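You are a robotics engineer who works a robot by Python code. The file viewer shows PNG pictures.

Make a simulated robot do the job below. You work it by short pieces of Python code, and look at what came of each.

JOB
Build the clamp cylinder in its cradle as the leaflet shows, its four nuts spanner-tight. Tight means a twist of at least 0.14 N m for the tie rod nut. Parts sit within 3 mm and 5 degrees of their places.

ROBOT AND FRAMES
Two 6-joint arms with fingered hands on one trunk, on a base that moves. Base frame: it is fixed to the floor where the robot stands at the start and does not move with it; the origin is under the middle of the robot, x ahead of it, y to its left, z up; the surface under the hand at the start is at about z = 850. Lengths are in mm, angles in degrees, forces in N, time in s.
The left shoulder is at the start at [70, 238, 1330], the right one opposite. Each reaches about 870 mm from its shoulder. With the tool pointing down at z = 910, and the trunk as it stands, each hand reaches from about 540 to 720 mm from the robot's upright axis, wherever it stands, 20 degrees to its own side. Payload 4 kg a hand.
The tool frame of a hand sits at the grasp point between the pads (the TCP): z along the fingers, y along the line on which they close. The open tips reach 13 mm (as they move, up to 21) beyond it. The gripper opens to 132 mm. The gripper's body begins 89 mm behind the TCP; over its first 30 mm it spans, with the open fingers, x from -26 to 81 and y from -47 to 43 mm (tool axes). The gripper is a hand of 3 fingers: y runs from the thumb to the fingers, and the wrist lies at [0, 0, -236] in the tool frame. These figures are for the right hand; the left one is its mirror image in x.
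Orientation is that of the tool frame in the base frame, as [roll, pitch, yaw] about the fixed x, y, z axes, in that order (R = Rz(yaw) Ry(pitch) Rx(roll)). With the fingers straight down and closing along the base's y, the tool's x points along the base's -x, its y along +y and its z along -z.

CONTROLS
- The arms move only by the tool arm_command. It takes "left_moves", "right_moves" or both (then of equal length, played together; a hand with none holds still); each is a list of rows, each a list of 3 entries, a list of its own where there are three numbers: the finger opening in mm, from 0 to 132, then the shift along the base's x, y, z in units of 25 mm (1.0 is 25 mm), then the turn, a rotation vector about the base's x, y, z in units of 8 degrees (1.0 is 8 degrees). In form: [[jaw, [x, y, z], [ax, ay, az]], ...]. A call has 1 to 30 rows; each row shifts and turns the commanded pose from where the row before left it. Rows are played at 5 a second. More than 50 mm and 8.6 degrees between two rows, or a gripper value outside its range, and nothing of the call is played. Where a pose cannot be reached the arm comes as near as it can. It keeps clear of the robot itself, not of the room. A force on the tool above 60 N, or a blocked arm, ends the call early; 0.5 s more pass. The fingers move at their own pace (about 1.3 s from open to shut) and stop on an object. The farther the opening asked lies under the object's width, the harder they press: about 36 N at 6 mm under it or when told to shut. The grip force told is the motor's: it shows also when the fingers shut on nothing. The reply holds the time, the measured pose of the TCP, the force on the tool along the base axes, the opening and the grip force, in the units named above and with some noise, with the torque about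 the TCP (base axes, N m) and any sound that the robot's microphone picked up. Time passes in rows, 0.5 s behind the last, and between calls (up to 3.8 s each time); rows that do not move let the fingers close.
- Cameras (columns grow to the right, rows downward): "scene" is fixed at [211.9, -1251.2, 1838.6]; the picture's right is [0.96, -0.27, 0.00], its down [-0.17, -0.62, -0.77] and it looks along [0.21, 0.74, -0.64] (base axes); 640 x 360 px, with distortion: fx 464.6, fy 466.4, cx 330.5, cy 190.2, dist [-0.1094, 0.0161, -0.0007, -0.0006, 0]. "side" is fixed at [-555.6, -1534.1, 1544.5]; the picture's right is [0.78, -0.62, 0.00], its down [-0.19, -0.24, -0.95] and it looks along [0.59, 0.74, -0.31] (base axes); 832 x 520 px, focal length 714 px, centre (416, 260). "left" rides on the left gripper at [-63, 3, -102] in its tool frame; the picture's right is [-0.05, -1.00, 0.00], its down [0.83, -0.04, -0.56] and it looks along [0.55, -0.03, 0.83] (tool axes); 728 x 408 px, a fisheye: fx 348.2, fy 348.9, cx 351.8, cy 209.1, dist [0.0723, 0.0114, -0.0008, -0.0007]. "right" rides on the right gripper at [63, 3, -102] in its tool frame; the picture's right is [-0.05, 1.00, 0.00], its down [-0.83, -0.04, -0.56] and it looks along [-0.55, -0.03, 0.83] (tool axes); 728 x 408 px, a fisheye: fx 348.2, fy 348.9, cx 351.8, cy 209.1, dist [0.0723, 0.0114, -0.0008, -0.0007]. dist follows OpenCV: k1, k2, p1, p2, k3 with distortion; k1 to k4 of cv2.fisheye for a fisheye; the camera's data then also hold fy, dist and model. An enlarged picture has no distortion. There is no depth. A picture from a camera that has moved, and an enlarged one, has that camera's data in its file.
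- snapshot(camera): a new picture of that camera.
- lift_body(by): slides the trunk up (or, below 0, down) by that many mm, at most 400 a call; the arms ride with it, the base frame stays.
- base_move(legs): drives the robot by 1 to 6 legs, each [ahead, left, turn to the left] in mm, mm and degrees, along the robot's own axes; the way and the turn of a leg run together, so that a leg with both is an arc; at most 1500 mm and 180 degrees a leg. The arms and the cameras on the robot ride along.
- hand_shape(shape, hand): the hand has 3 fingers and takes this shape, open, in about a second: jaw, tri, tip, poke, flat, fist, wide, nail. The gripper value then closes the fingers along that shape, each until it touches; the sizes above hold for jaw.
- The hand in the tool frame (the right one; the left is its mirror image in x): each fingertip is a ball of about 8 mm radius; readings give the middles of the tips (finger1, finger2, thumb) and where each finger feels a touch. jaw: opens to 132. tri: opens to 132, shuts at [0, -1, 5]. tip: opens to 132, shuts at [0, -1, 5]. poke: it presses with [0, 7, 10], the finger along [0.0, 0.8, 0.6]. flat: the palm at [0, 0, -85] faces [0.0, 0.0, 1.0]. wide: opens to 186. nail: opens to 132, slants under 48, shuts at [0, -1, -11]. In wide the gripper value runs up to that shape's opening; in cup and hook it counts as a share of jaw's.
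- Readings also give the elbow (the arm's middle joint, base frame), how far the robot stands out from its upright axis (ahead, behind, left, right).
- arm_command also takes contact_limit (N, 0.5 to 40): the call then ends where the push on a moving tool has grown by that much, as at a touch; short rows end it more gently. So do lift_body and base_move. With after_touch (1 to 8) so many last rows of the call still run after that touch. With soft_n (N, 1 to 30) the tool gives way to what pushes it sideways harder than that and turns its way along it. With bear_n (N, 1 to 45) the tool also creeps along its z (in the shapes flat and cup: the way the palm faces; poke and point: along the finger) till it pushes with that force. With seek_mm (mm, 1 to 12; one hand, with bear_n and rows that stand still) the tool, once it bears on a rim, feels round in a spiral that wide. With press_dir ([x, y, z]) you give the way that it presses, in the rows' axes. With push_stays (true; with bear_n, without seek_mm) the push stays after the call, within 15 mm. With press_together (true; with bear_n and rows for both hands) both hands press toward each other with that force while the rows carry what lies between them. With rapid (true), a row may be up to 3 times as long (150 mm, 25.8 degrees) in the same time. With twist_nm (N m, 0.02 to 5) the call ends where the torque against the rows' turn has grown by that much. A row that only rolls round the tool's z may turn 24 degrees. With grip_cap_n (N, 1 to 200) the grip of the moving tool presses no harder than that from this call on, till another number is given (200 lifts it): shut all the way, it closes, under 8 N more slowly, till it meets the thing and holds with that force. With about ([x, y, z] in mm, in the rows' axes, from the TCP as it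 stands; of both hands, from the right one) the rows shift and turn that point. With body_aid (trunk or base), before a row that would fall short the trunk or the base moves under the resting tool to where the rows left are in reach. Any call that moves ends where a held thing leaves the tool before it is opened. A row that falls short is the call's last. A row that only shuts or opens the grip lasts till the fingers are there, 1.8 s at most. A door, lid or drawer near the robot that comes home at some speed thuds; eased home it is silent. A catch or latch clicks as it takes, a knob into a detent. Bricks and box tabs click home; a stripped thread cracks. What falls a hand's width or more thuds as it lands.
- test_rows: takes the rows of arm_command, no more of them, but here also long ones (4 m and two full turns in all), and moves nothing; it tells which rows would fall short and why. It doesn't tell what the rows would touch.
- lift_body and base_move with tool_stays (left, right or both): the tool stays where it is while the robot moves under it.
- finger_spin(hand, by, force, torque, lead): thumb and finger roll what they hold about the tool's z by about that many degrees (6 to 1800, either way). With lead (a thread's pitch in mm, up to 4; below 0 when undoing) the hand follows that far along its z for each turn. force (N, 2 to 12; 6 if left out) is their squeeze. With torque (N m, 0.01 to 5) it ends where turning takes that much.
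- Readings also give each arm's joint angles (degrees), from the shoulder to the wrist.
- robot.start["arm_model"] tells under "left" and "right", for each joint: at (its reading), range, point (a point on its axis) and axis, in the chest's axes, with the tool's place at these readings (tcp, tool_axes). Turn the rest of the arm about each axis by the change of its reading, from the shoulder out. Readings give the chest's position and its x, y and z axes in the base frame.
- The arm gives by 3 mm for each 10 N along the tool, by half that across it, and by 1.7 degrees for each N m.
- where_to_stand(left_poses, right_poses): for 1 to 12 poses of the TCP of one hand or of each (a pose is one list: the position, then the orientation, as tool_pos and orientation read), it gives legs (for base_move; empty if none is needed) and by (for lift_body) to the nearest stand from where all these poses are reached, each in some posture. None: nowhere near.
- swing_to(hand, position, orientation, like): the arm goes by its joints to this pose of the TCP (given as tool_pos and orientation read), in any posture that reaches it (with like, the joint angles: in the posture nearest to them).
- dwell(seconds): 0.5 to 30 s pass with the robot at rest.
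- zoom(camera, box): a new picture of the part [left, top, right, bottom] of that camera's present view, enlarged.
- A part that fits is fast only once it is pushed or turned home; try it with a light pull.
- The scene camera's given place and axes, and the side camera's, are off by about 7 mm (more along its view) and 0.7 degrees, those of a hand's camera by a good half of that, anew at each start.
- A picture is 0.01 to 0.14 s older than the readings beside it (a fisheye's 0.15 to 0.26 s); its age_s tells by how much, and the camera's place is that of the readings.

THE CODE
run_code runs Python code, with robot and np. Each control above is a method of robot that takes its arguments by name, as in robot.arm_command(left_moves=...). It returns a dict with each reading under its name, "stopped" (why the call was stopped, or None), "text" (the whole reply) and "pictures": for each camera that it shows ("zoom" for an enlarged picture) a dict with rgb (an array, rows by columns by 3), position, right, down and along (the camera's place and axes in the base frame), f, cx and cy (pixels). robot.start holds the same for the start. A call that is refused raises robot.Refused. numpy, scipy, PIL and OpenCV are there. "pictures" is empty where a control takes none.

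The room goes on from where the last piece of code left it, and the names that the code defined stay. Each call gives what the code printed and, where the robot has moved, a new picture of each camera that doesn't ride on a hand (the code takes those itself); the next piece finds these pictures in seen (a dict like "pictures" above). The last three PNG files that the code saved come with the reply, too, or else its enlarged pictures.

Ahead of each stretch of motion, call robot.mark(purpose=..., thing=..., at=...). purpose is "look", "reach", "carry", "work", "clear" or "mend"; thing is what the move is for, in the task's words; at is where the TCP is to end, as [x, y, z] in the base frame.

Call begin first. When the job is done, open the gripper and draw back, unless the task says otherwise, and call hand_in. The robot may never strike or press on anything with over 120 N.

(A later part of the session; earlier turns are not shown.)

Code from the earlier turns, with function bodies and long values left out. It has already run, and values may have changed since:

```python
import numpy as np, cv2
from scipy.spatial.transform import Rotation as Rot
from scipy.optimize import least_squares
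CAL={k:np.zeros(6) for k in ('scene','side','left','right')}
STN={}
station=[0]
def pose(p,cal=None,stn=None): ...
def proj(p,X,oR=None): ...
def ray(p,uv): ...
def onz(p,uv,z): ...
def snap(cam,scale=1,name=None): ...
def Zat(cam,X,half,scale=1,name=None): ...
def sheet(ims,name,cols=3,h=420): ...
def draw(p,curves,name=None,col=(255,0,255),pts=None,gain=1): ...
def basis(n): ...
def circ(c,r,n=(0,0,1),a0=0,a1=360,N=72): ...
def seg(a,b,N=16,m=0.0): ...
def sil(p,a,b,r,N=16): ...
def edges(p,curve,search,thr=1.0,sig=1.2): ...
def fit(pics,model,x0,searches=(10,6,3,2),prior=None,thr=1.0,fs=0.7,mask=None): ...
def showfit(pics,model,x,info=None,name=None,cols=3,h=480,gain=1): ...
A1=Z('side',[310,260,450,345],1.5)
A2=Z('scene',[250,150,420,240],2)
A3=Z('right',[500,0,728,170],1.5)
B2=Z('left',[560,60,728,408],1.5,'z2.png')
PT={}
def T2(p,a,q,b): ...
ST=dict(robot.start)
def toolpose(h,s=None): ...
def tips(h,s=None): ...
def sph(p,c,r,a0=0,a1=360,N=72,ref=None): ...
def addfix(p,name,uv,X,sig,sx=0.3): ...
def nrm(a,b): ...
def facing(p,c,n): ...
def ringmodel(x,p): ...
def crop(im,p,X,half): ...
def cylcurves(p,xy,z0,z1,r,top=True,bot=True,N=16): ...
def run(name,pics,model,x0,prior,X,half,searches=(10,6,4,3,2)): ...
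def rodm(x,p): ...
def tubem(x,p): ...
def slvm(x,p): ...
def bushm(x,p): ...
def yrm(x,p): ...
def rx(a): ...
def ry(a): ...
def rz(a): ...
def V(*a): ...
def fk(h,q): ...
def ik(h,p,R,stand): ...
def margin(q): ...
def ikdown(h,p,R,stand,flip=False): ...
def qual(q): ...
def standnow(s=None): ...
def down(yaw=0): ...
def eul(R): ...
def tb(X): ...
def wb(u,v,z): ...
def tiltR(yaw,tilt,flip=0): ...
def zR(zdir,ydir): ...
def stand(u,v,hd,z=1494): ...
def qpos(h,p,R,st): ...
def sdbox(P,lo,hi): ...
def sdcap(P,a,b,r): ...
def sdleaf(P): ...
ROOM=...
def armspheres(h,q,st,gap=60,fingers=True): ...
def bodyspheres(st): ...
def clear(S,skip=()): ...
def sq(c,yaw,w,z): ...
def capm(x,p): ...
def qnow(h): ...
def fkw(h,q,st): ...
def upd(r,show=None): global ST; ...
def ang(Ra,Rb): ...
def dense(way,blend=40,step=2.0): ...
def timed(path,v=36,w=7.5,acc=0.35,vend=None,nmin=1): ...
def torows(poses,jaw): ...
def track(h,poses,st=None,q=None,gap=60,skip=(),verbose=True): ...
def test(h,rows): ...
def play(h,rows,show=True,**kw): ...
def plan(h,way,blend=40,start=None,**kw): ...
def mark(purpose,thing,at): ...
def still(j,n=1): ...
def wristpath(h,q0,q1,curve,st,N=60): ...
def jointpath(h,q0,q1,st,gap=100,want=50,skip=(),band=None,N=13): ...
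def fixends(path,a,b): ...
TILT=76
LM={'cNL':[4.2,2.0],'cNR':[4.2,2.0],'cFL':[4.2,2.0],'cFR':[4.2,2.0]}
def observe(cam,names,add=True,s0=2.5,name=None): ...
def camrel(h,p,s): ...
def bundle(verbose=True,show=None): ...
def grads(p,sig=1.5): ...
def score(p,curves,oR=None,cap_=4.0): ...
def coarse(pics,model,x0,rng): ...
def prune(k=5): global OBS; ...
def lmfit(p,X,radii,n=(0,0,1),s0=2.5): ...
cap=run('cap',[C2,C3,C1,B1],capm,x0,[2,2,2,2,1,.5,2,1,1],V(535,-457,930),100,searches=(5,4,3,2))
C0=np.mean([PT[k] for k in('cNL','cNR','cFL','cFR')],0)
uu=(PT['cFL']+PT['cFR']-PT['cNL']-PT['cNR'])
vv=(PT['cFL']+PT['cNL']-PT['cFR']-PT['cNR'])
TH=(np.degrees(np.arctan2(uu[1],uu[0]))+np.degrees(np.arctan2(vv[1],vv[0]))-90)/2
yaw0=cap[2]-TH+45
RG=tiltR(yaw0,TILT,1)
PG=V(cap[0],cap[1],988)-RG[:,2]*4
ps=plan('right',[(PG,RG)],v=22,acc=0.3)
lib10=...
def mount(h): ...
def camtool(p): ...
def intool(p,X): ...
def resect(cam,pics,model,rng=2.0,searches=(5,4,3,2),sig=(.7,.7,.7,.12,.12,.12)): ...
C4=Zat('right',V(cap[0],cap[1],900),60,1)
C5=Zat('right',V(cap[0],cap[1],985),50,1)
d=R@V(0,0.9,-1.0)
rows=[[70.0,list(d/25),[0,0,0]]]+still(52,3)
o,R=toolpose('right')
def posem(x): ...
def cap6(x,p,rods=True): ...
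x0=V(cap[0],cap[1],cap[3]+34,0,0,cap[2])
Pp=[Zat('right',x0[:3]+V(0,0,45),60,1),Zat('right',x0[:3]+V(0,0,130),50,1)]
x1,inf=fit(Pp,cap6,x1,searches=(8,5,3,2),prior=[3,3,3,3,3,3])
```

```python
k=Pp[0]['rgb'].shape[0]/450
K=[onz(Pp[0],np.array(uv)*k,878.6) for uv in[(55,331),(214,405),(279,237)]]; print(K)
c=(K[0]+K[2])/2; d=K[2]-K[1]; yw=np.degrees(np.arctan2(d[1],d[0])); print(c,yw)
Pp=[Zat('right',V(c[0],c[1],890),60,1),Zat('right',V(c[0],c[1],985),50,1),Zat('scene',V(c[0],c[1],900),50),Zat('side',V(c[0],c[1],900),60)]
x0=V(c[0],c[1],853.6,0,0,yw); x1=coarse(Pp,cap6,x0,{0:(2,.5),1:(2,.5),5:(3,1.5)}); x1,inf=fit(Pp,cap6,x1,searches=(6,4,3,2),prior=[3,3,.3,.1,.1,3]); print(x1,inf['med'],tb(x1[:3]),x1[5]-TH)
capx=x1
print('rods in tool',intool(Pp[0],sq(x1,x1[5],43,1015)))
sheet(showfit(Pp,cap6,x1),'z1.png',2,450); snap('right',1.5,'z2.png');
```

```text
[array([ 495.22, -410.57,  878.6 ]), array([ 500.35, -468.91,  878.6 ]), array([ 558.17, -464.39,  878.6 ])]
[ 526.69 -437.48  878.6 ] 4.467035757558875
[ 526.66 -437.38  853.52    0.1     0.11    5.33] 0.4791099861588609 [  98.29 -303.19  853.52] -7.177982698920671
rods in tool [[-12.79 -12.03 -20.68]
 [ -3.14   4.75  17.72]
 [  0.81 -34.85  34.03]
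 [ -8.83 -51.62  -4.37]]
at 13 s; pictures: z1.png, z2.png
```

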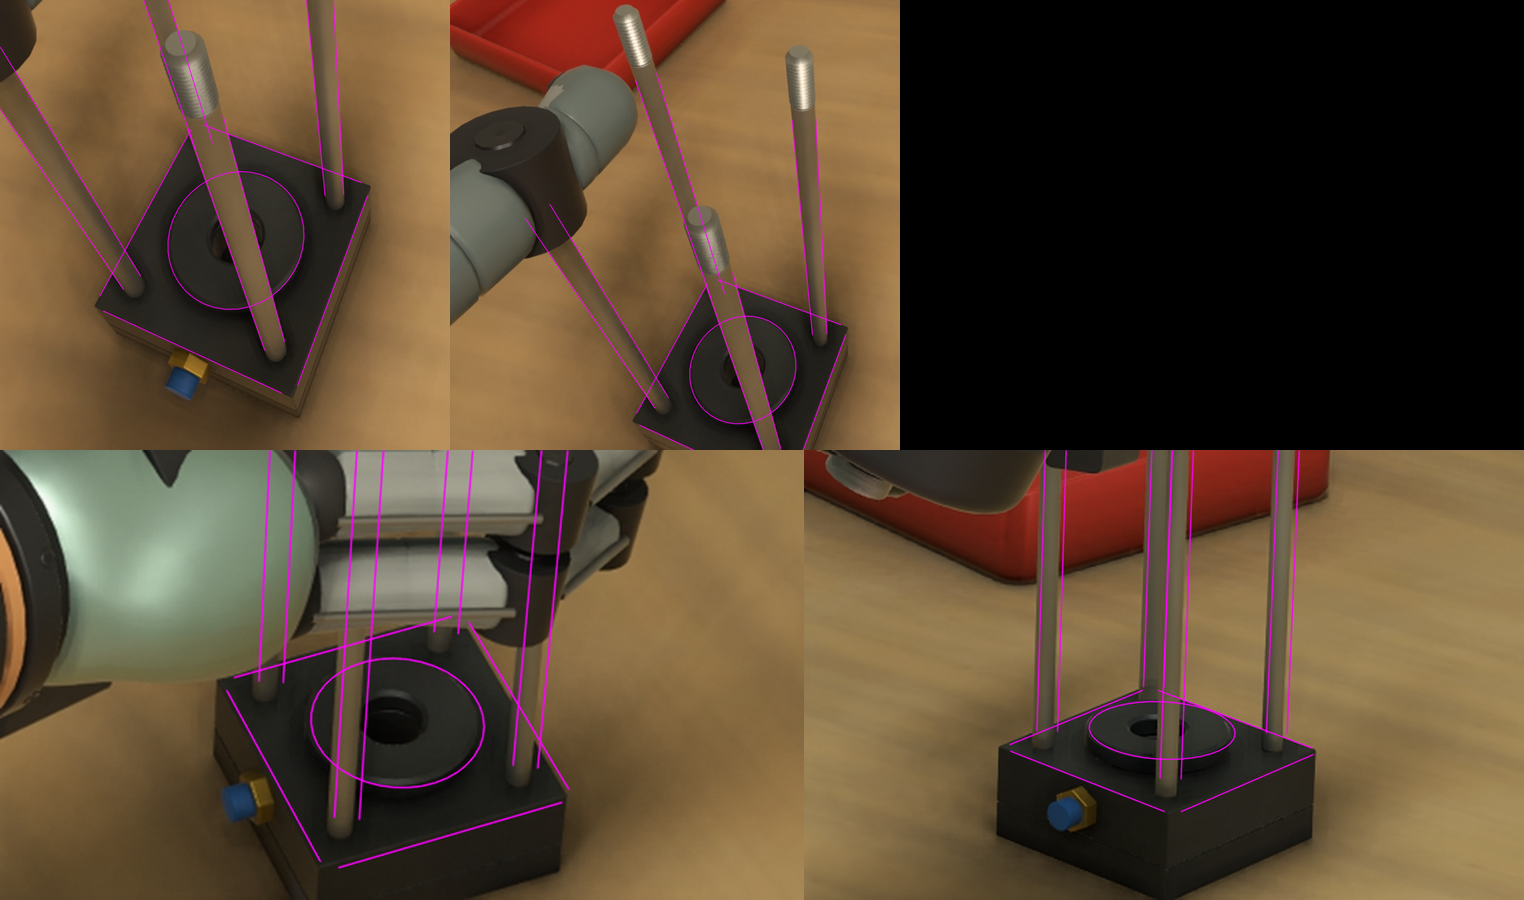

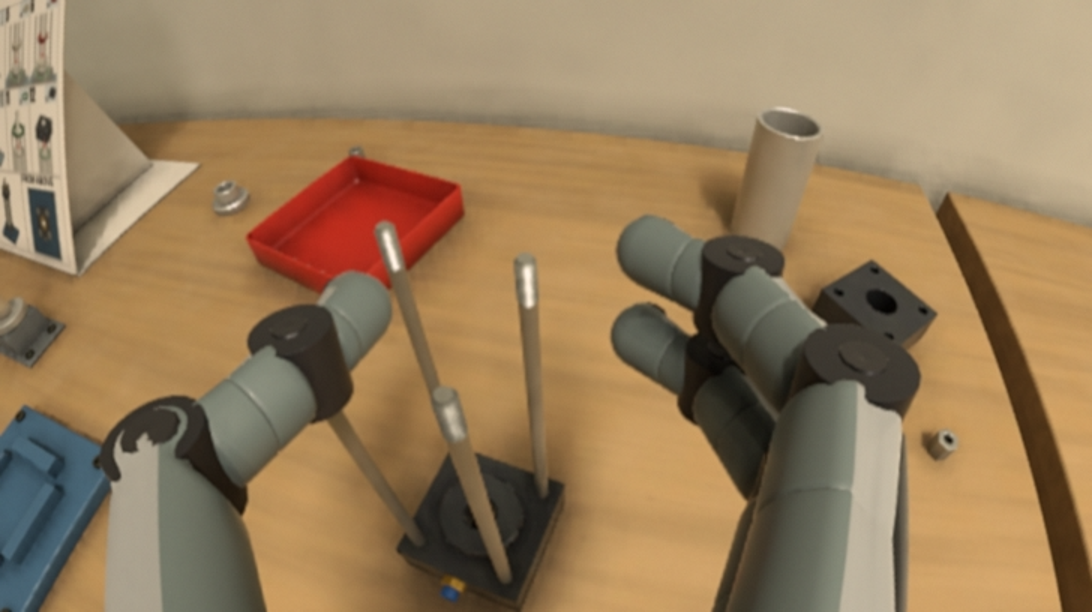

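```python
cu=tb(capx[:3]); 
def cage(P,c,yaw,z0,z1):
    return np.min([sdcap(P,V(a[0],a[1],z0),V(a[0],a[1],z1),3) for a in sq(c,yaw,43,0)],0)
ROOM['cap']=lambda P:cage(P,cu,capx[5]-TH,860,1022)
st=standnow(); yawc=capx[5]-TH; TILT=29
RG=tiltR(yawc,TILT,0); hz=rz(capx[5])@V(1,0,0)
BG=V(capx[0],capx[1],853.6+17.6)-hz*11; PG=BG-RG[:,2]*5.3
pre=PG-RG[:,2]*55-hz*10
RPl=tiltR(0,TILT,0); PPl=wb(-11,0,864.6+17.6)-RPl[:,2]*5.3
for nm,p,R in[('pre',pre,RG),('pick',PG,RG),('up',PG+V(0,0,35),RG),('over',PPl+V(0,0,25),RPl),('place',PPl,RPl),('back',PPl-RPl[:,2]*70+V(-40,0,0),RPl)]:
    q=ikdown('right',p,R,st); print(nm,q,clear(armspheres('right',q,st,80),skip=('table',)),clear(armspheres('right',q,st,80),skip=('cap',)))
o,R=toolpose('right'); up=o+V(0,0,32)+R[:,1]*4
qa=ikdown('right',up,R,st); qb=ikdown('right',pre,RG,st); print(qa)
qs=jointpath('right',qa,qb,st,gap=70,want=22,skip=('table',))
path=dense([(o,R),(up,R)])+fixends([fkw('right',q,st) for q in qs],(up,R),(pre,RG))[1:]
ps=timed(path,w=8.2,acc=0.5); print(np.round([tb(p) for p,_ in ps[::2]]))
Qs=track('right',ps,gap=70); print([clear(armspheres('right',q,st,70))[0] for q in Qs])
```

```text
pre [  -8.06   34.2    83.63   40.73  -48.14 -101.79] (20, 'cap/finger') (106, 'table/cam')
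pick [   3.36   26.36   65.23   39.48  -43.87 -113.06] (6, 'cap/finger') (58, 'table/cam')
up [   0.47   29.34   74.26   38.67  -48.75 -107.16] (6, 'cap/finger') (93, 'table/cam')
over [ -30.56  -11.02  109.9     0.37  -51.44 -110.64] (145, 'rod/finger') (94, 'table/cam')
place [ -29.13   -9.8   104.42    0.98  -47.36 -109.9 ] (145, 'rod/finger') (69, 'table/cam')
back [ -45.69  -13.03  123.36    3.05  -50.21 -115.47] (203, 'rod/finger') (138, 'table/cam')
[ -5.58  43.4   63.49 142.27 -46.35 -20.25]
[[ 100. -326. 1023.]
 [ 100. -327. 1056.]
 [  94. -311. 1060.]
 [  87. -293. 1057.]
 [  80. -276. 1048.]
 [  73. -263. 1036.]
 [  67. -254. 1021.]
 [  63. -251. 1004.]
 [  61. -253.  986.]
 [  59. -261.  967.]
 [  56. -275.  947.]
 [  50. -293.  928.]]
  23 rows; q min [  -8.   34.   55.   41.  -54. -102.] max [ -2.  48.  85. 141. -47. -21.] end [  -8.   34.   84.   41.  -48. -102.] margin 23.0 max step 6.1 clear (-3, 'cap/finger')
[-3, 7, 24, 23, 22, 21, 22, 24, 27, 31, 33, 28, 24, 22, 21, 22, 22, 21, 23, 24, 22, 20, 17, 17]
at 13 s; pictures: none, as the robot has not moved
```

```python
p=snap('right',1.5)
def raytool(p,uv,x):
    o,d=ray(p,uv); to,R=camtool(p); o=(o-to)@R; d=d@R; return o+d*(x-o[0])/d[0]
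for nm,uv,x in[('f DIP 52',(742,256),22),('f PIP 52',(860,355),23),('t DIP 52',(287,333),11),('t PIP 52',(145,425),12),('f DIP 132',(853,264),22),('f PIP 132',(895,368),23),('t DIP 132',(175,335),11),('t PIP132',(145,428),12),('f DIP77',(780,258),22),('f PIP77',(882,365),23)]: print(nm,raytool(p,uv,x))
```

```text
f DIP 52 [ 22.    46.21 -17.43]
f PIP 52 [ 23.    52.95 -48.99]
t DIP 52 [ 11.   -42.1  -20.07]
t PIP 52 [ 12.   -59.3  -47.45]
f DIP 132 [ 22.    67.7  -21.53]
f PIP 132 [ 23.    56.93 -52.32]
t DIP 132 [ 11.   -70.77 -19.21]
t PIP132 [ 12.   -58.83 -48.16]
f DIP77 [ 22.    53.47 -18.58]
f PIP77 [ 23.    55.23 -51.46]
at 13 s; pictures: none, as the robot has not moved
```

```python
lib11=r'''
def handpts(h,gap,shape='jaw'):
    s=1 if h=='right' else -1; S=[]
    for z in(-195,-160,-128): S.append((0,0,z,40,2))
    for y in(-20,20): S.append((0,y,-112,27,2))
    S.append((s*70,3,-110,24,3)); S.append((-s*36,0,-150,17,3)); S.append((-s*36,0,-172,17,3))
    K=np.array([(28,-90,11),(54+gap*.03,-48,11),(27.5+.315*gap,-19,10),(gap/2+8,5,8.5)])
    for x,sg in(((12,1),(-12,1),(0,-1)) if shape=='jaw' else((0,1),(0,-1))):
        for t in np.linspace(0,3,10):
            y,z,r=[np.interp(t,range(4),K[:,k]) for k in range(3)]; S.append((x,sg*y,z,r,4))
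    return np.array(S,float)
def armspheres(h,q,st,gap=60,fingers=True):
    p,R,pts=fk(h,np.insert(q,2,0)); S=[]
    for t in np.linspace(0,1,6): S.append((*(pts[1]*(1-t)+pts[3]*t),62,0))
    for t in np.linspace(.15,1,6): S.append((*(pts[3]*(1-t)+pts[5]*t),52,1))
    H=handpts(h,gap,SHAPE[h]); H[:,:3]=H[:,:3]@R.T+p
    S=np.r_[np.array(S),H]; S[:,:3]=S[:,:3]@rz(st[2]).T+V(st[0],st[1],st[3]); return S
SHAPE={'left':'jaw','right':'jaw'}
class Halt(Exception): pass
def go(h,rows,ok=(),**kw):
    r=play(h,rows,**kw)
    if r['stopped'] and not any(k in r['stopped'] for k in ok): raise Halt(r['stopped'])
    return r
'''
exec(lib11); open('lib.py','a').write(lib11)
pre=PG-RG[:,2]*50-hz*25; qb=ikdown('right',pre,RG,st)
qs=jointpath('right',qa,qb,st,gap=66,want=26,skip=('table',),N=17)
path=dense([(o,R),(up,R)])+fixends([fkw('right',q,st) for q in qs],(up,R),(pre,RG))[1:]
ps=timed(path,w=8.2,acc=0.5); print(np.round([tb(p) for p,_ in ps[::2]]))
Qs=track('right',ps,gap=66); print([clear(armspheres('right',q,st,66))[0] for q in Qs])
rows=torows(ps,[52,52,60,66,72,78]); test('right',rows)
```

```text
[[ 100. -326. 1023.]
 [ 101. -325. 1058.]
 [  98. -303. 1066.]
 [  91. -285. 1065.]
 [  83. -271. 1056.]
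 [  74. -261. 1043.]
 [  67. -255. 1027.]
 [  61. -253. 1009.]
 [  55. -255.  989.]
 [  50. -262.  967.]
 [  44. -274.  944.]
 [  38. -291.  924.]]
  23 rows; q min [ -10.   35.   55.   41.  -57. -101.] max [ -2.  49.  85. 141. -47. -20.] end [ -10.   35.   85.   41.  -47. -101.] margin 23.1 max step 6.5 clear (-6, 'cap/finger')
[-6, 7, 25, 26, 26, 26, 26, 26, 28, 30, 30, 29, 29, 27, 26, 25, 26, 29, 32, 31, 28, 26, 23, 23]
  test: every row is in reach
right fingertips at the last pose, as now bent (base frame): [[453.0, -410.0, 909.0], [474.0, -409.0, 921.0], [469.0, -478.0, 916.0]]
at 13 s; pictures: scene, side
```

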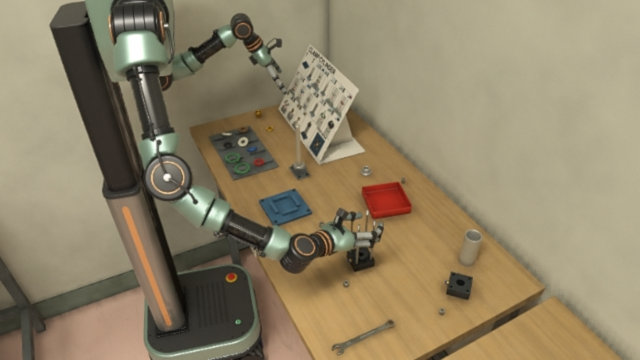

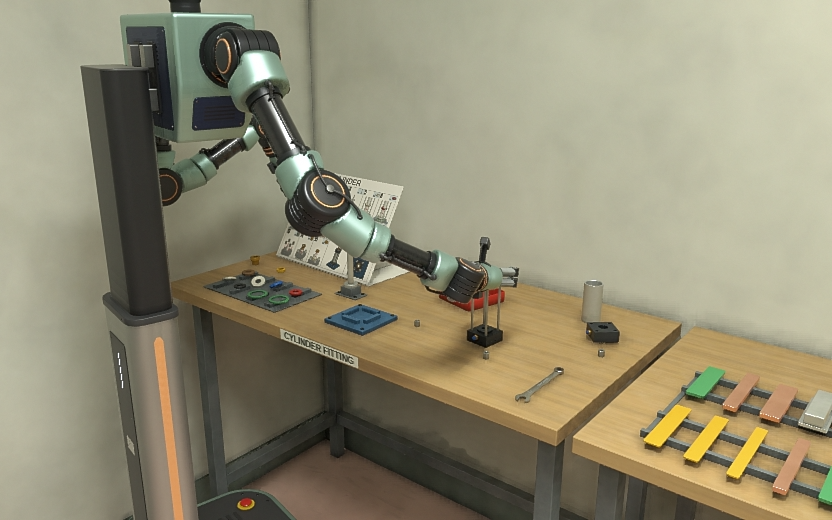

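```python
mark('mend','base cap with tie rods',PG)
go('right',rows,grip_cap_n=7)
Pp=[Zat('right',V(capx[0],capx[1],880),50,1),Zat('right',V(capx[0],capx[1],950),50,1)]
resect('right',Pp,lambda p:cap6(capx,p),rng=2.7)
print('tool by camera',camtool(Pp[0])[0],eul(camtool(Pp[0])[1]),'target',pre,eul(RG))
Pp+= [Zat('scene',V(capx[0],capx[1],900),50),Zat('side',V(capx[0],capx[1],900),60)]
sheet(showfit(Pp,cap6,capx),'z1.png',2,450); snap('right',1.5,'z2.png');
```

```text
t=17.5 right tb=[  35.41 -295.92  919.3 ] pos=[463.7, -443.9, 919.3] ori=[179.7, 29.1, -174.8] F=[0.4, 0.1, -0.6] T=[0.02, 0.01, 0.03] gap=76.5 grip=0.1 q=[ -11.   35.   86.   42.  -47. -101.]
   stopped: None | right joints allow a turn about the tool's z of: [270.0, -70.0]
  station [ 0.78  3.07 -0.85  0.48 -0.11  0.69] med 0.26
tool by camera [ 465.14 -442.65  922.13] [179.06355457570095, 28.685641525243174, -175.37891743755162] target [ 464.12 -443.21  919.57] [179.99999999999997, 29.000000000000004, -174.6736190772166]
at 18 s; pictures: scene, side, z1.png, z2.png
```

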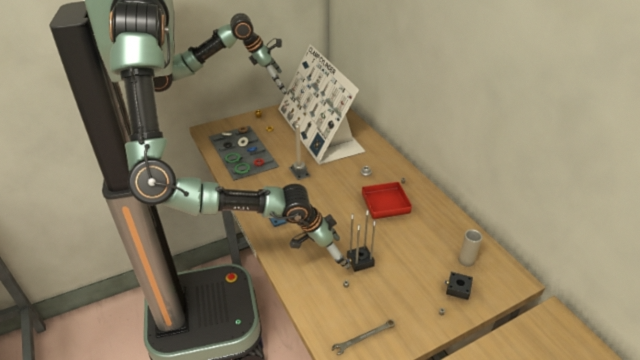

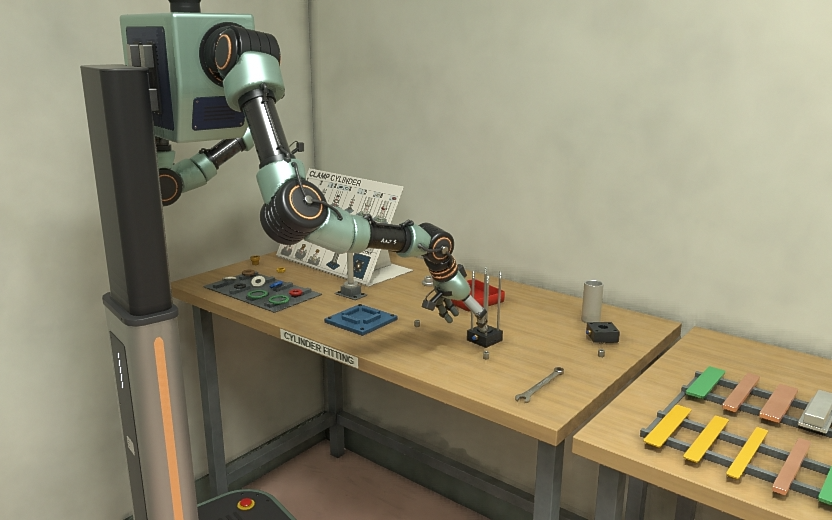

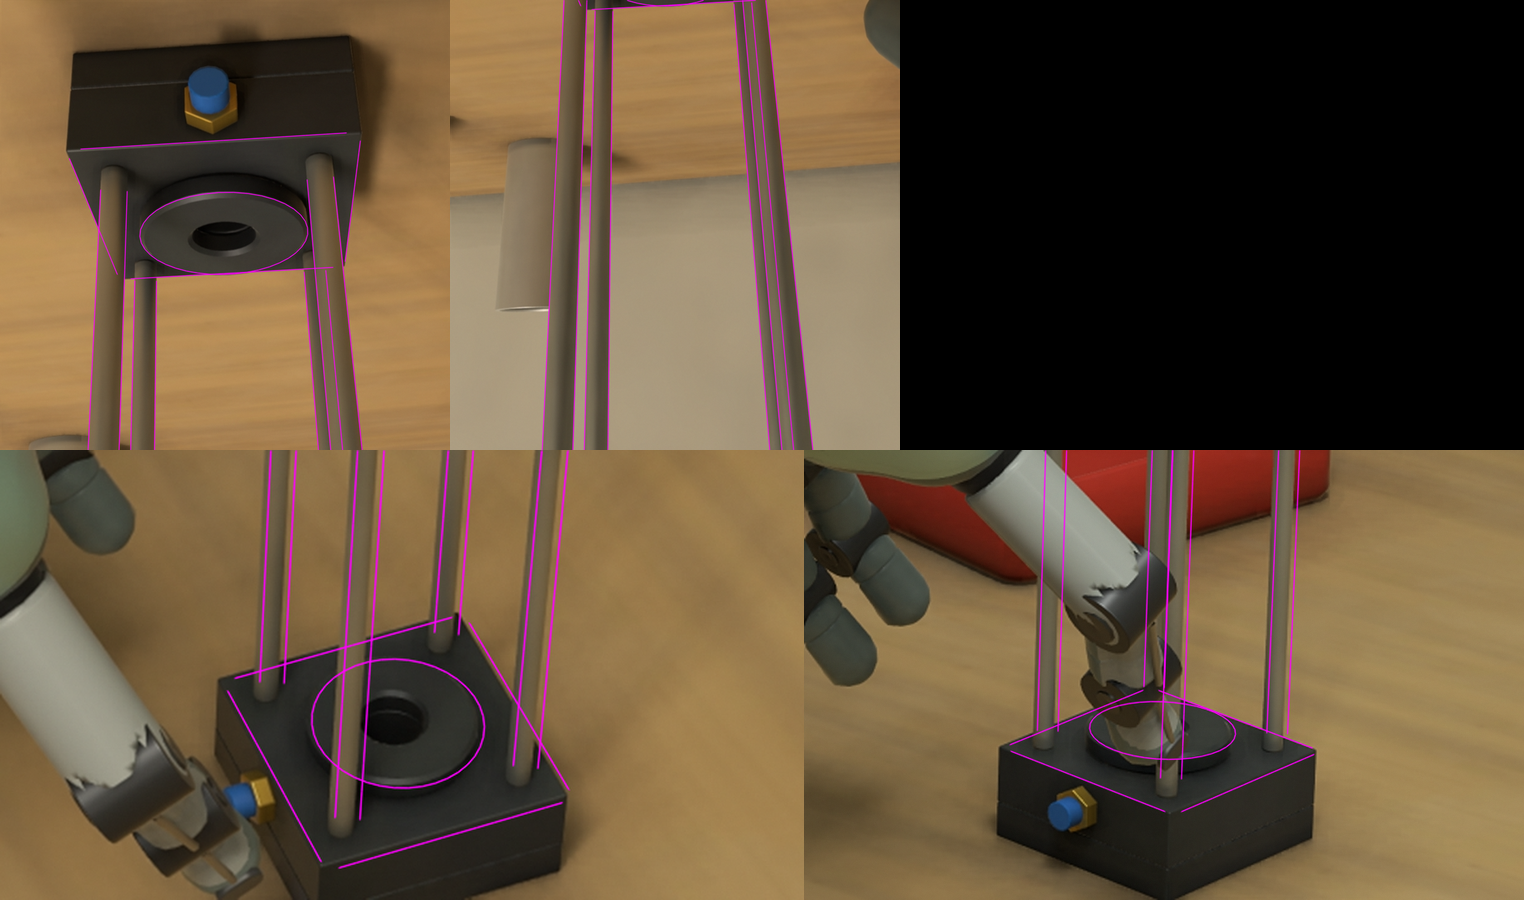

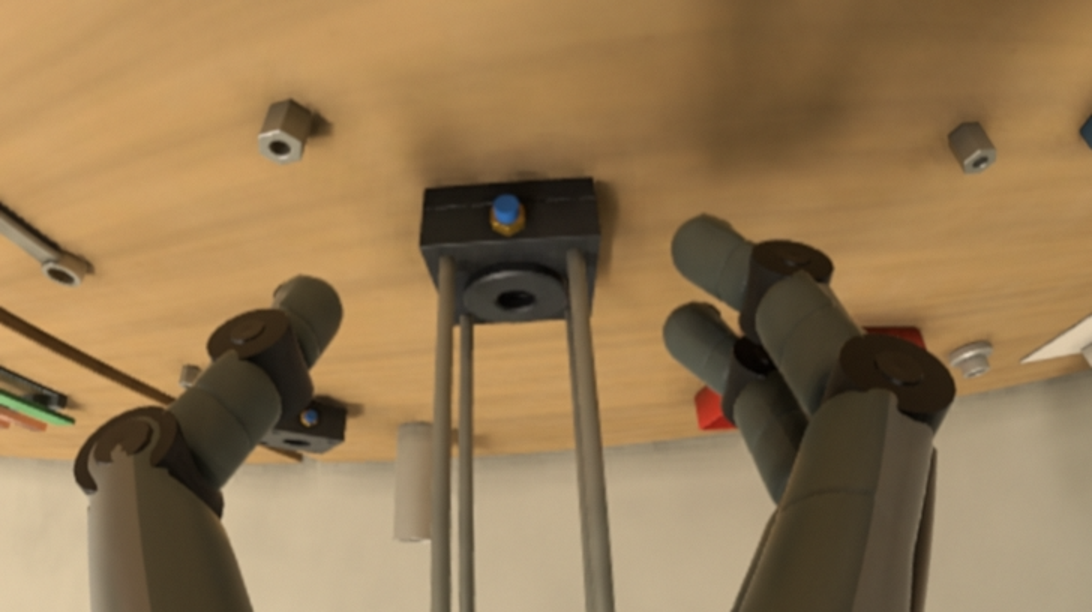

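```python
SSIG=np.array([.8,.8,.8,.12,.12,.12])
x1=coarse(Pp[2:],cap6,capx,{0:(3,.5),1:(3,.5)}); x1,inf=fit(Pp[2:],cap6,x1,searches=(3,2,2),prior=[3,3,.2,.05,.05,3]); print(x1,inf['med']); capx=x1
STN.pop(('right',Pp[0]['st']))
resect('right',Pp[:2],lambda p:cap6(capx,p),rng=2.7)
print('tool by camera',camtool(Pp[0])[0],eul(camtool(Pp[0])[1]))
LM['nA']=LM['nB']=LM['nC']=LM['nD']=[3.1]
ims=observe('right',['nA','nB','nC'],add=False)
sheet(showfit(Pp,cap6,capx)+ims,'z1.png',4,330)
```

```text
[ 525.46 -436.83  853.99    0.12    0.08    5.4 ] 0.3846782516441355
  station [ 1.15  2.84 -2.14  0.45 -0.04  0.67] med 0.24
tool by camera [ 463.89 -442.21  922.57] [179.04558487309058, 28.715549831014872, -175.3170168684552]
  right nA off [-1.1   1.43] med 0.55 ppm 19.6
  right nB off [0.58 0.39] med 0.38 ppm 18.1
  right nC off [-2.1   1.03] med 0.23 ppm 7.0
at 18 s; pictures: z1.png
```

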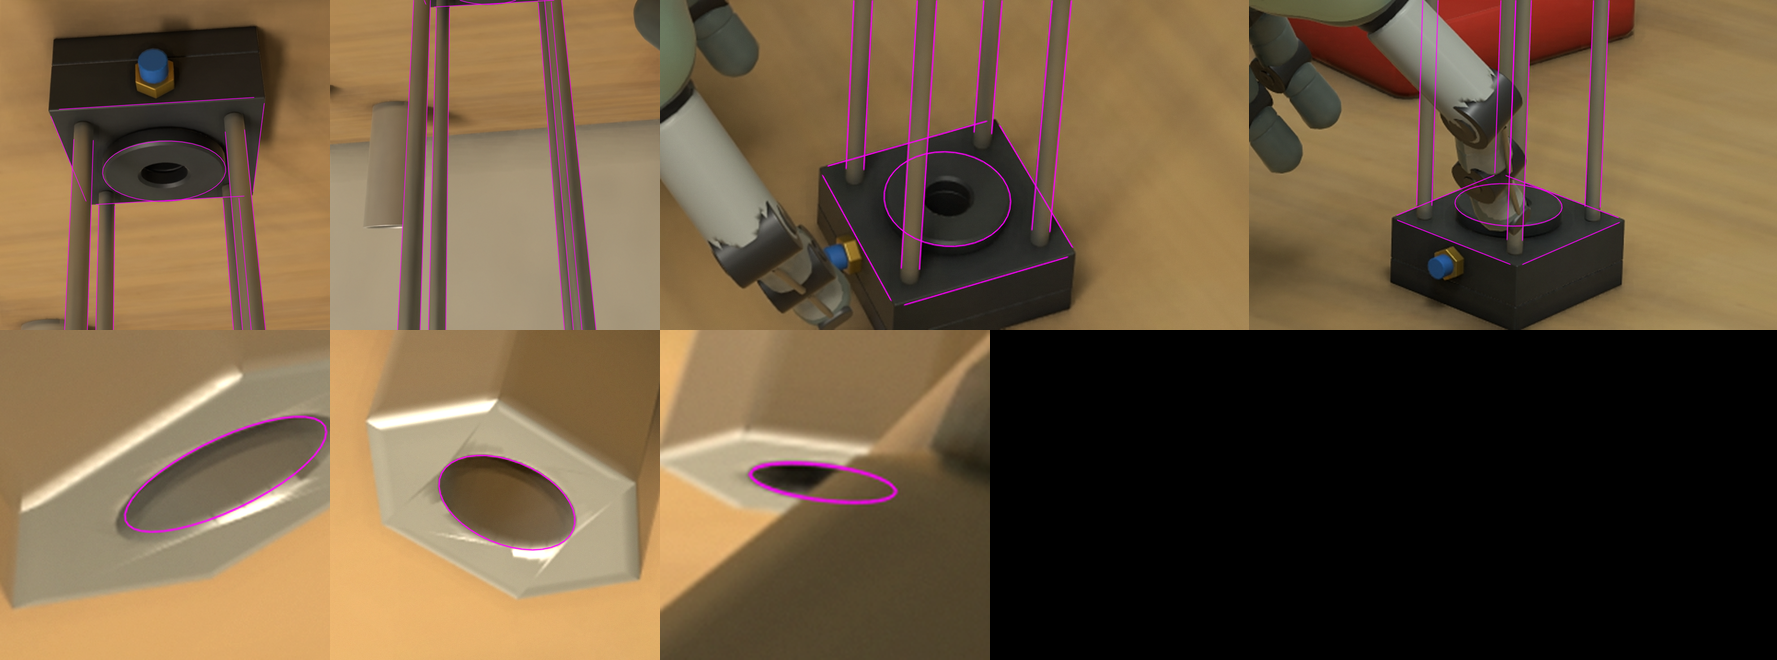

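```python
SSIG=np.array([1.3,1.3,1.3,.25,.25,.25])
yawc=capx[5]-TH; RG=tiltR(yawc,29,0); hz=rz(capx[5])@V(1,0,0)
BG=V(capx[0],capx[1],capx[2]+17.4)-hz*11; PG=BG-RG[:,2]*5.3
s0=camtool(Pp[0])
ps=plan('right',[(PG+V(0,0,12)-hz*10,RG),(PG,RG)],start=s0,v=20,acc=0.3)
mark('reach','base cap with tie rods',PG)
go('right',torows(ps,74))
Pp=[Zat('right',V(capx[0],capx[1],875),55,1),Zat('right',V(capx[0],capx[1],940),45,1)]
STN['right',station[0]]=STN['right',station[0]-1].copy()
resect('right',Pp,lambda p:cap6(capx,p),rng=2.7,sig=(2,2,2,.4,.4,.4))
o,R=camtool(Pp[0]); print('tool by camera',o,eul(R),'target',PG,eul(RG))
T=np.array(ST['right_fingertips'])@R.T+o; print('tips rel cap',(T-capx[:3])@rz(capx[5]))
Pp+= [Zat('scene',V(capx[0],capx[1],880),45),Zat('side',V(capx[0],capx[1],880),45)]
sheet([draw(p,cap6(capx,p)+[sph(p,t,8) for t in T],gain=1.3) for p in Pp],'z1.png',2,560)
```

```text
t=19.1 right tb=[  84.06 -301.49  873.2 ] pos=[512.4, -438.8, 873.2] ori=[-179.2, 29.5, -174.1] F=[-1.4, -0.2, 0.3] T=[0.01, 0.01, 0.02] gap=72.9 grip=0.0 q=[   2.   26.   66.   38.  -43. -112.]
   stopped: None | right joints allow a turn about the tool's z of: [280.0, -60.0]
  station [-2.03  2.32 -2.48  0.42 -0.02  0.  ] med 0.38
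tool by camera [ 511.02 -439.58  875.52] [-179.0807068594691, 29.12055127907348, -174.1434162696393] target [ 511.95 -438.11  876.02] [-180.0, 29.000000000000004, -174.6042675336117]
tips rel cap [[-23.62  43.28  11.11]
 [ -1.48  43.85  22.75]
 [-12.36 -47.62  18.53]]
at 19 s; pictures: scene, side, z1.png
```

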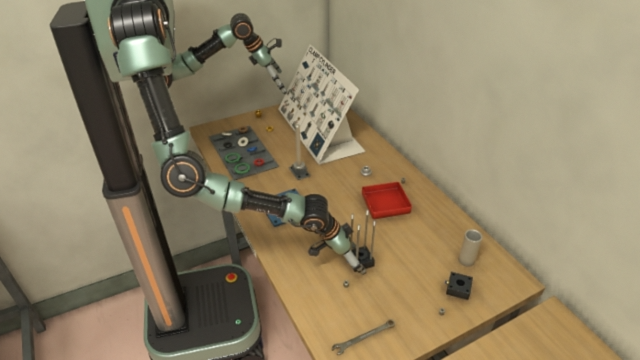

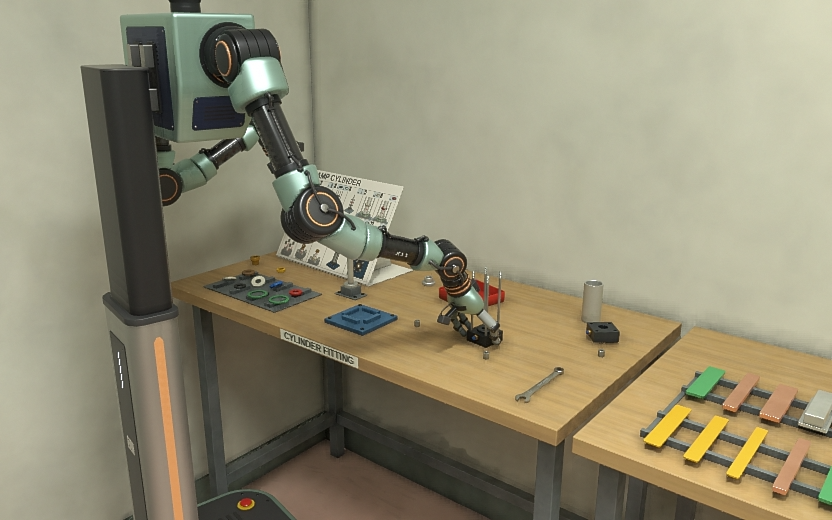

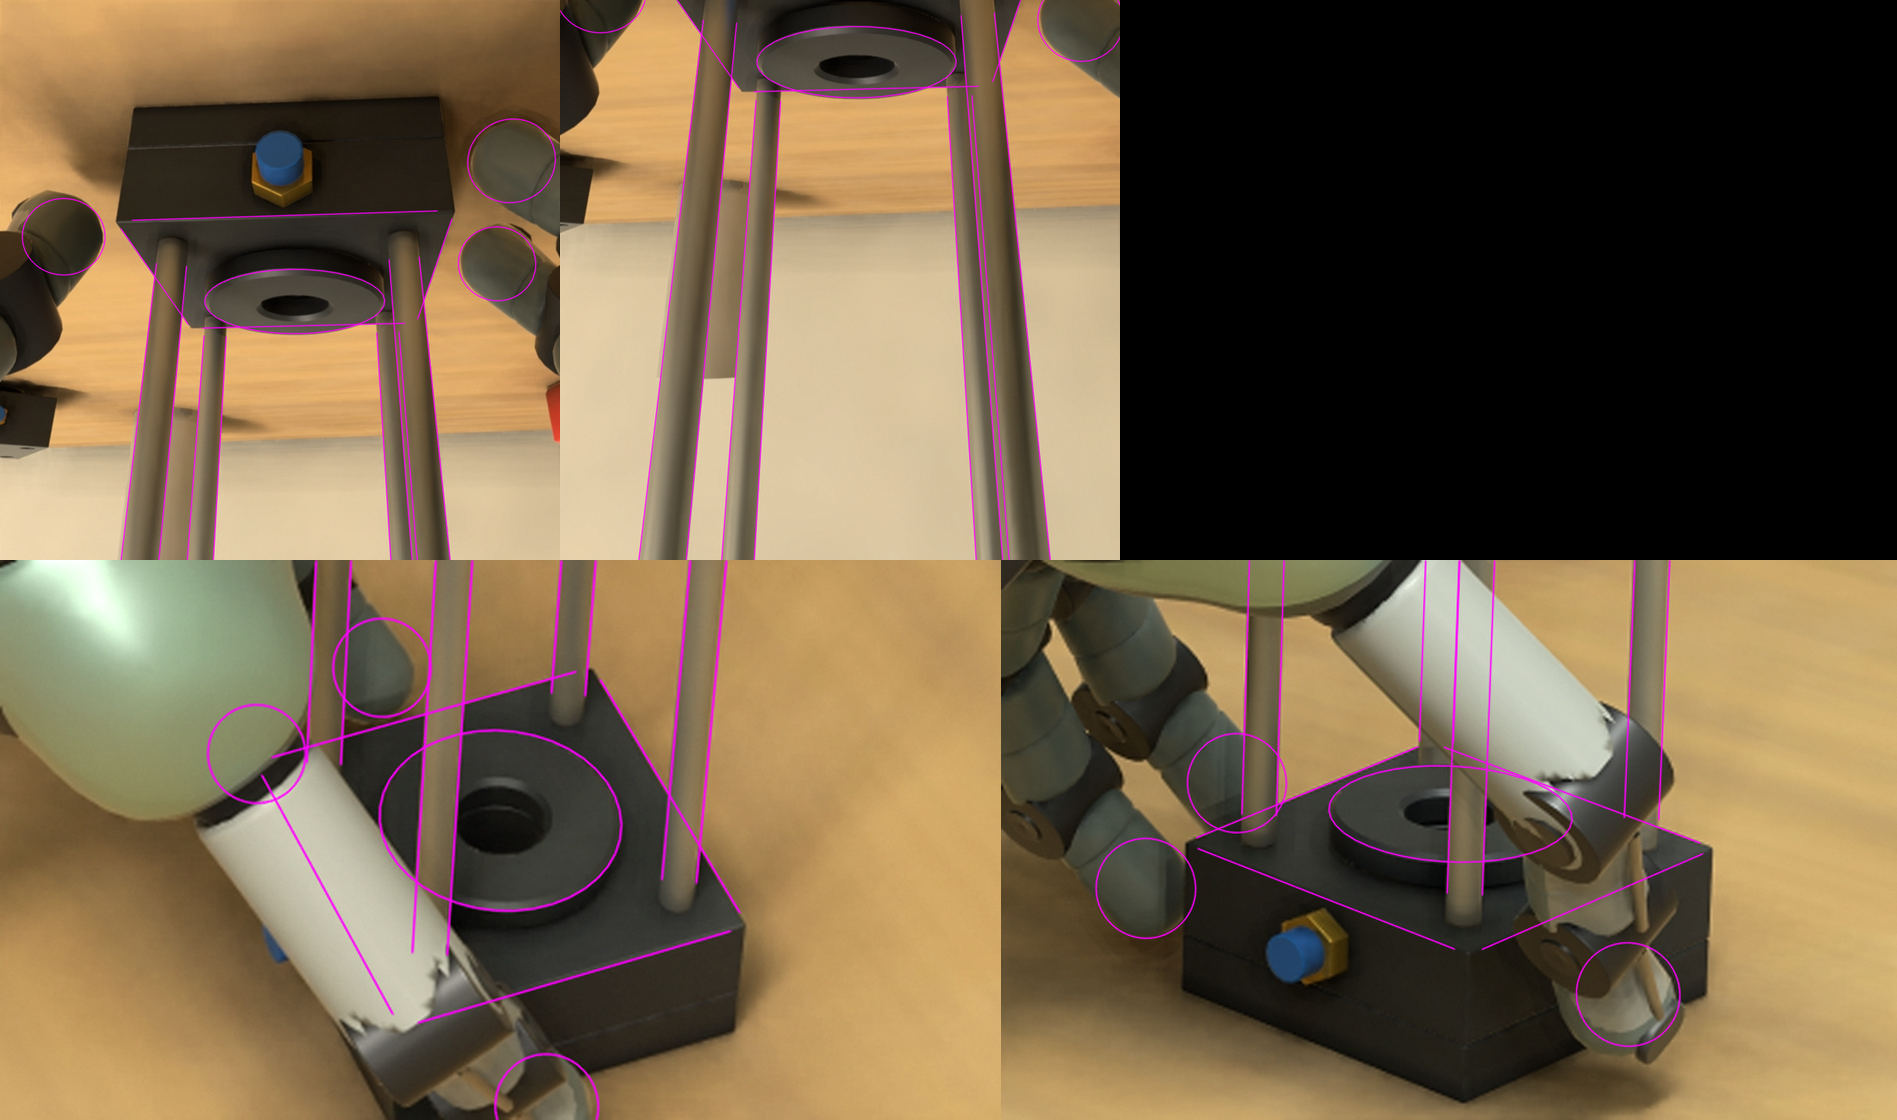

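```python
d=rz(capx[5])@V(0.5,1.9,0.6)
go('right',[[66.0,list(d/25),[0,0,0]]]+still(50,2),grip_cap_n=7)
print(ST['right_fingertips'])
```

```text
t=20.8 right tb=[  84.23 -299.78  872.8 ] pos=[512.2, -437.1, 872.8] ori=[-179.2, 29.5, -174.1] F=[0.1, 0.0, 0.5] T=[0.03, -0.02, 0.0] gap=56.0 grip=7.4 q=[   2.   26.   67.   38.  -43. -112.]
   stopped: None | left_mean force: [-0.01, -0.26, -0.34] | right_mean force: [-0.09, -0.45, 0.57] | right_touch: [[12.3, 30.7, 5.0], [-10.3, 29.5, 4.5], [0.2, -29.9, 4.4]] | right joints allow a turn about the tool's z of: [280.0, -60.0]
[[12.6, 36.1, 4.8], [-12.0, 36.2, 5.1], [0.2, -36.4, 3.6]]
at 21 s; pictures: scene, side
```

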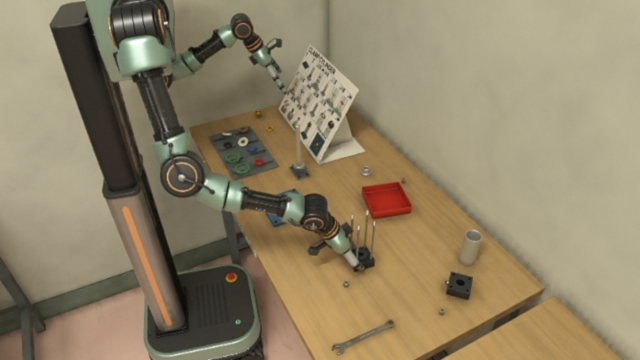

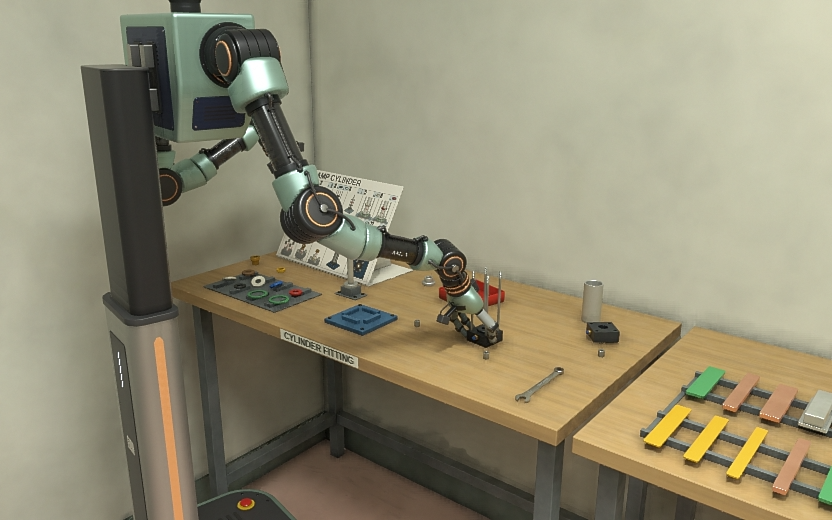

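```python
mark('carry','base cap with tie rods',PPl)
o,R=toolpose('right')
go('right',still(45,2)+torows(plan('right',[(o+V(0,0,32),R)],v=12),45),grip_cap_n=30)
print(ST['right_fingertips'])
x0=capx+V(0,0,32,0,0,0)
Pp=[Zat('right',x0[:3]+V(0,0,20),55,1),Zat('right',x0[:3]+V(0,0,85),45,1)]
STN['right',station[0]]=STN['right',station[0]-2].copy()
x1=coarse(Pp,cap6,x0,{1:(3,.5),2:(3,.5)}); x1,inf=fit(Pp,cap6,x1,searches=(8,5,3,2),prior=[3,3,3,3,3,3]); print(x1,inf['med'])
o,R=camtool(Pp[0]); c,Rc=posem(x1); CIN=(R.T@(c-o),R.T@Rc); print('cap in tool',CIN[0],Rot.from_matrix(CIN[1]).as_euler('xyz',degrees=True))
sheet(showfit(Pp+[Zat('side',x0[:3]+V(0,0,70),100)],cap6,x1),'z1.png',3,450)
```

```text
t=23.5 right tb=[  86.06 -298.45  906.5 ] pos=[513.7, -435.4, 906.5] ori=[-179.1, 29.3, -174.0] F=[-0.3, -0.7, -4.5] T=[0.0, 0.07, -0.03] gap=54.1 grip=30.5 q=[  -0.   29.   75.   37.  -48. -106.]
   stopped: None | right_touch: [[12.1, 29.6, 4.5], [-11.4, 30.4, 4.9], [-0.4, -29.4, 4.5]] | right joints allow a turn about the tool's z of: [280.0, -60.0]
[[12.3, 35.1, 5.6], [-12.0, 34.7, 5.1], [-0.3, -34.8, 4.0]]
[ 525.5  -438.49  887.06   -0.15    1.87    5.2 ] 0.49964403180721595
cap in tool [-1.46  0.06 24.78] [-179.38  -30.84 -179.83]
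at 24 s; pictures: scene, side, z1.png
```

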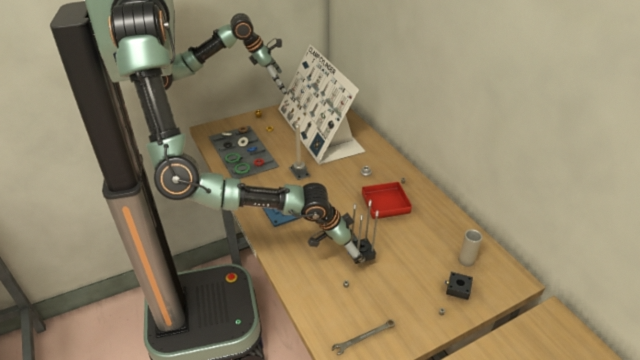

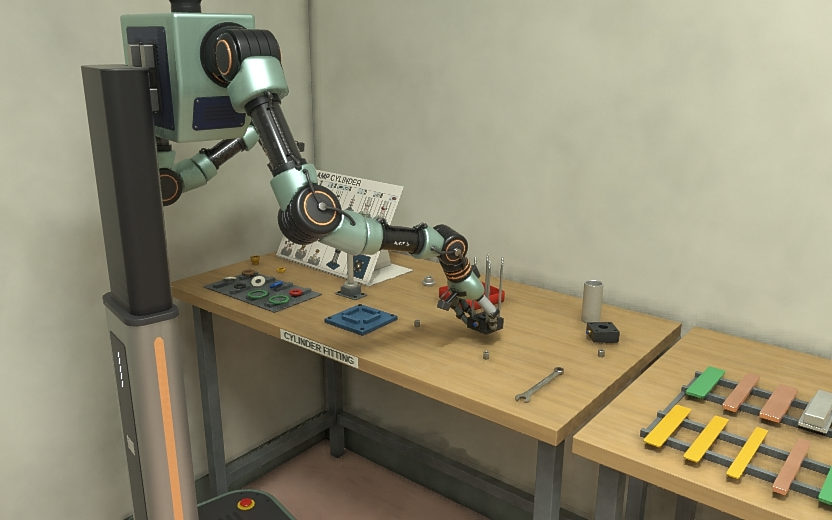

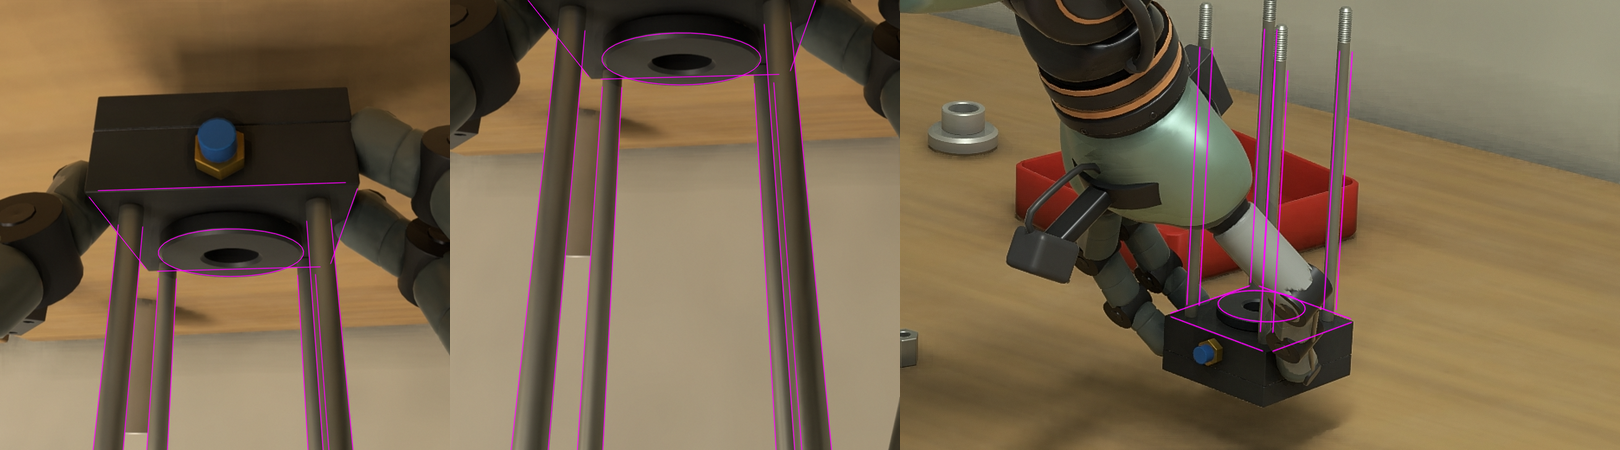

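```python
def cradm(x,p,sides=(0,1,2,3)):
    c=V(x[0],x[1],0); cv=[]; o=pose(p)[0]
    for k in sides:
        R=rz(x[2]+90*k); T=lambda a,b,z:c+R@V(a,b,z); ol=R.T@(o-c)
        cv+=[seg(T(x[4],-x[5],x[3]),T(x[4],x[5],x[3]),14,.05),seg(T(x[6],-x[5],x[3]),T(x[6],x[5],x[3]),14,.05)]
        for s in(1,-1): cv.append(seg(T(x[4],s*x[5],x[3]),T(x[6],s*x[5],x[3]),5,.2))
        cv.append(seg(T(x[7],-x[7],x[8]),T(x[7],x[7],x[8]),24,.05))
    return cv
ims=[]
crad=run('cradle',[A1,A2,A3,B2],cradm,[C0[0],C0[1],TH,875.6,41.2,26,31.5,64.5,864.8],[1,1,.5,1,1,1,1,1,1],C0,75,searches=(6,4,3,2))
sheet(ims,'z1.png',2,560)
def toolfor(IN,c,Rc): R=Rc@IN[1].T; return c-R@IN[0],R
s0=camtool(Pp[0])
goal=toolfor(CIN,V(crad[0],crad[1],884),rz(crad[2]))
mid=toolfor(CIN,wb(15,-75,893),rz(crad[2]-2))
ps=plan('right',[mid,goal],start=s0,v=32,acc=0.25); del ROOM['cap']; track('right',ps)
go('right',torows(ps,45))
snap('right',1.5,'z2.png');
```

```text
cradle [ 365.38 -162.67   12.52  875.8    42.43   25.95   31.9    64.56  865.1 ] 0.4 778
  13 rows; q min [ -31.  -11.   74.    1.  -51. -111.] max [  0.  29. 109.  38. -47. -97.] end [ -31.  -11.  108.    1.  -47. -111.] margin 12.2 max step 5.9 clear (84, 'table/cam')
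t=27.1 right tb=[-12.07 -11.19 904.1 ] pos=[355.7, -176.2, 904.1] ori=[-179.2, 30.8, -166.8] F=[-0.8, 0.2, -4.3] T=[-0.02, 0.09, 0.02] gap=54.0 grip=30.1 q=[ -31.   -9.  108.    2.  -48. -110.]
   stopped: None | right_touch: [[11.8, 30.6, 5.3], [-10.9, 30.4, 5.6], [-0.1, -29.6, 4.1]] | right hand out of reach, approached as far as the arm can: row 12 (row 12: the arm would meet the robot's body; short by 4.0 mm and 0.0 degrees) | right joints allow a turn about the tool's z of: [280.0, -60.0]
at 27 s; pictures: scene, side, z1.png, z2.png
```

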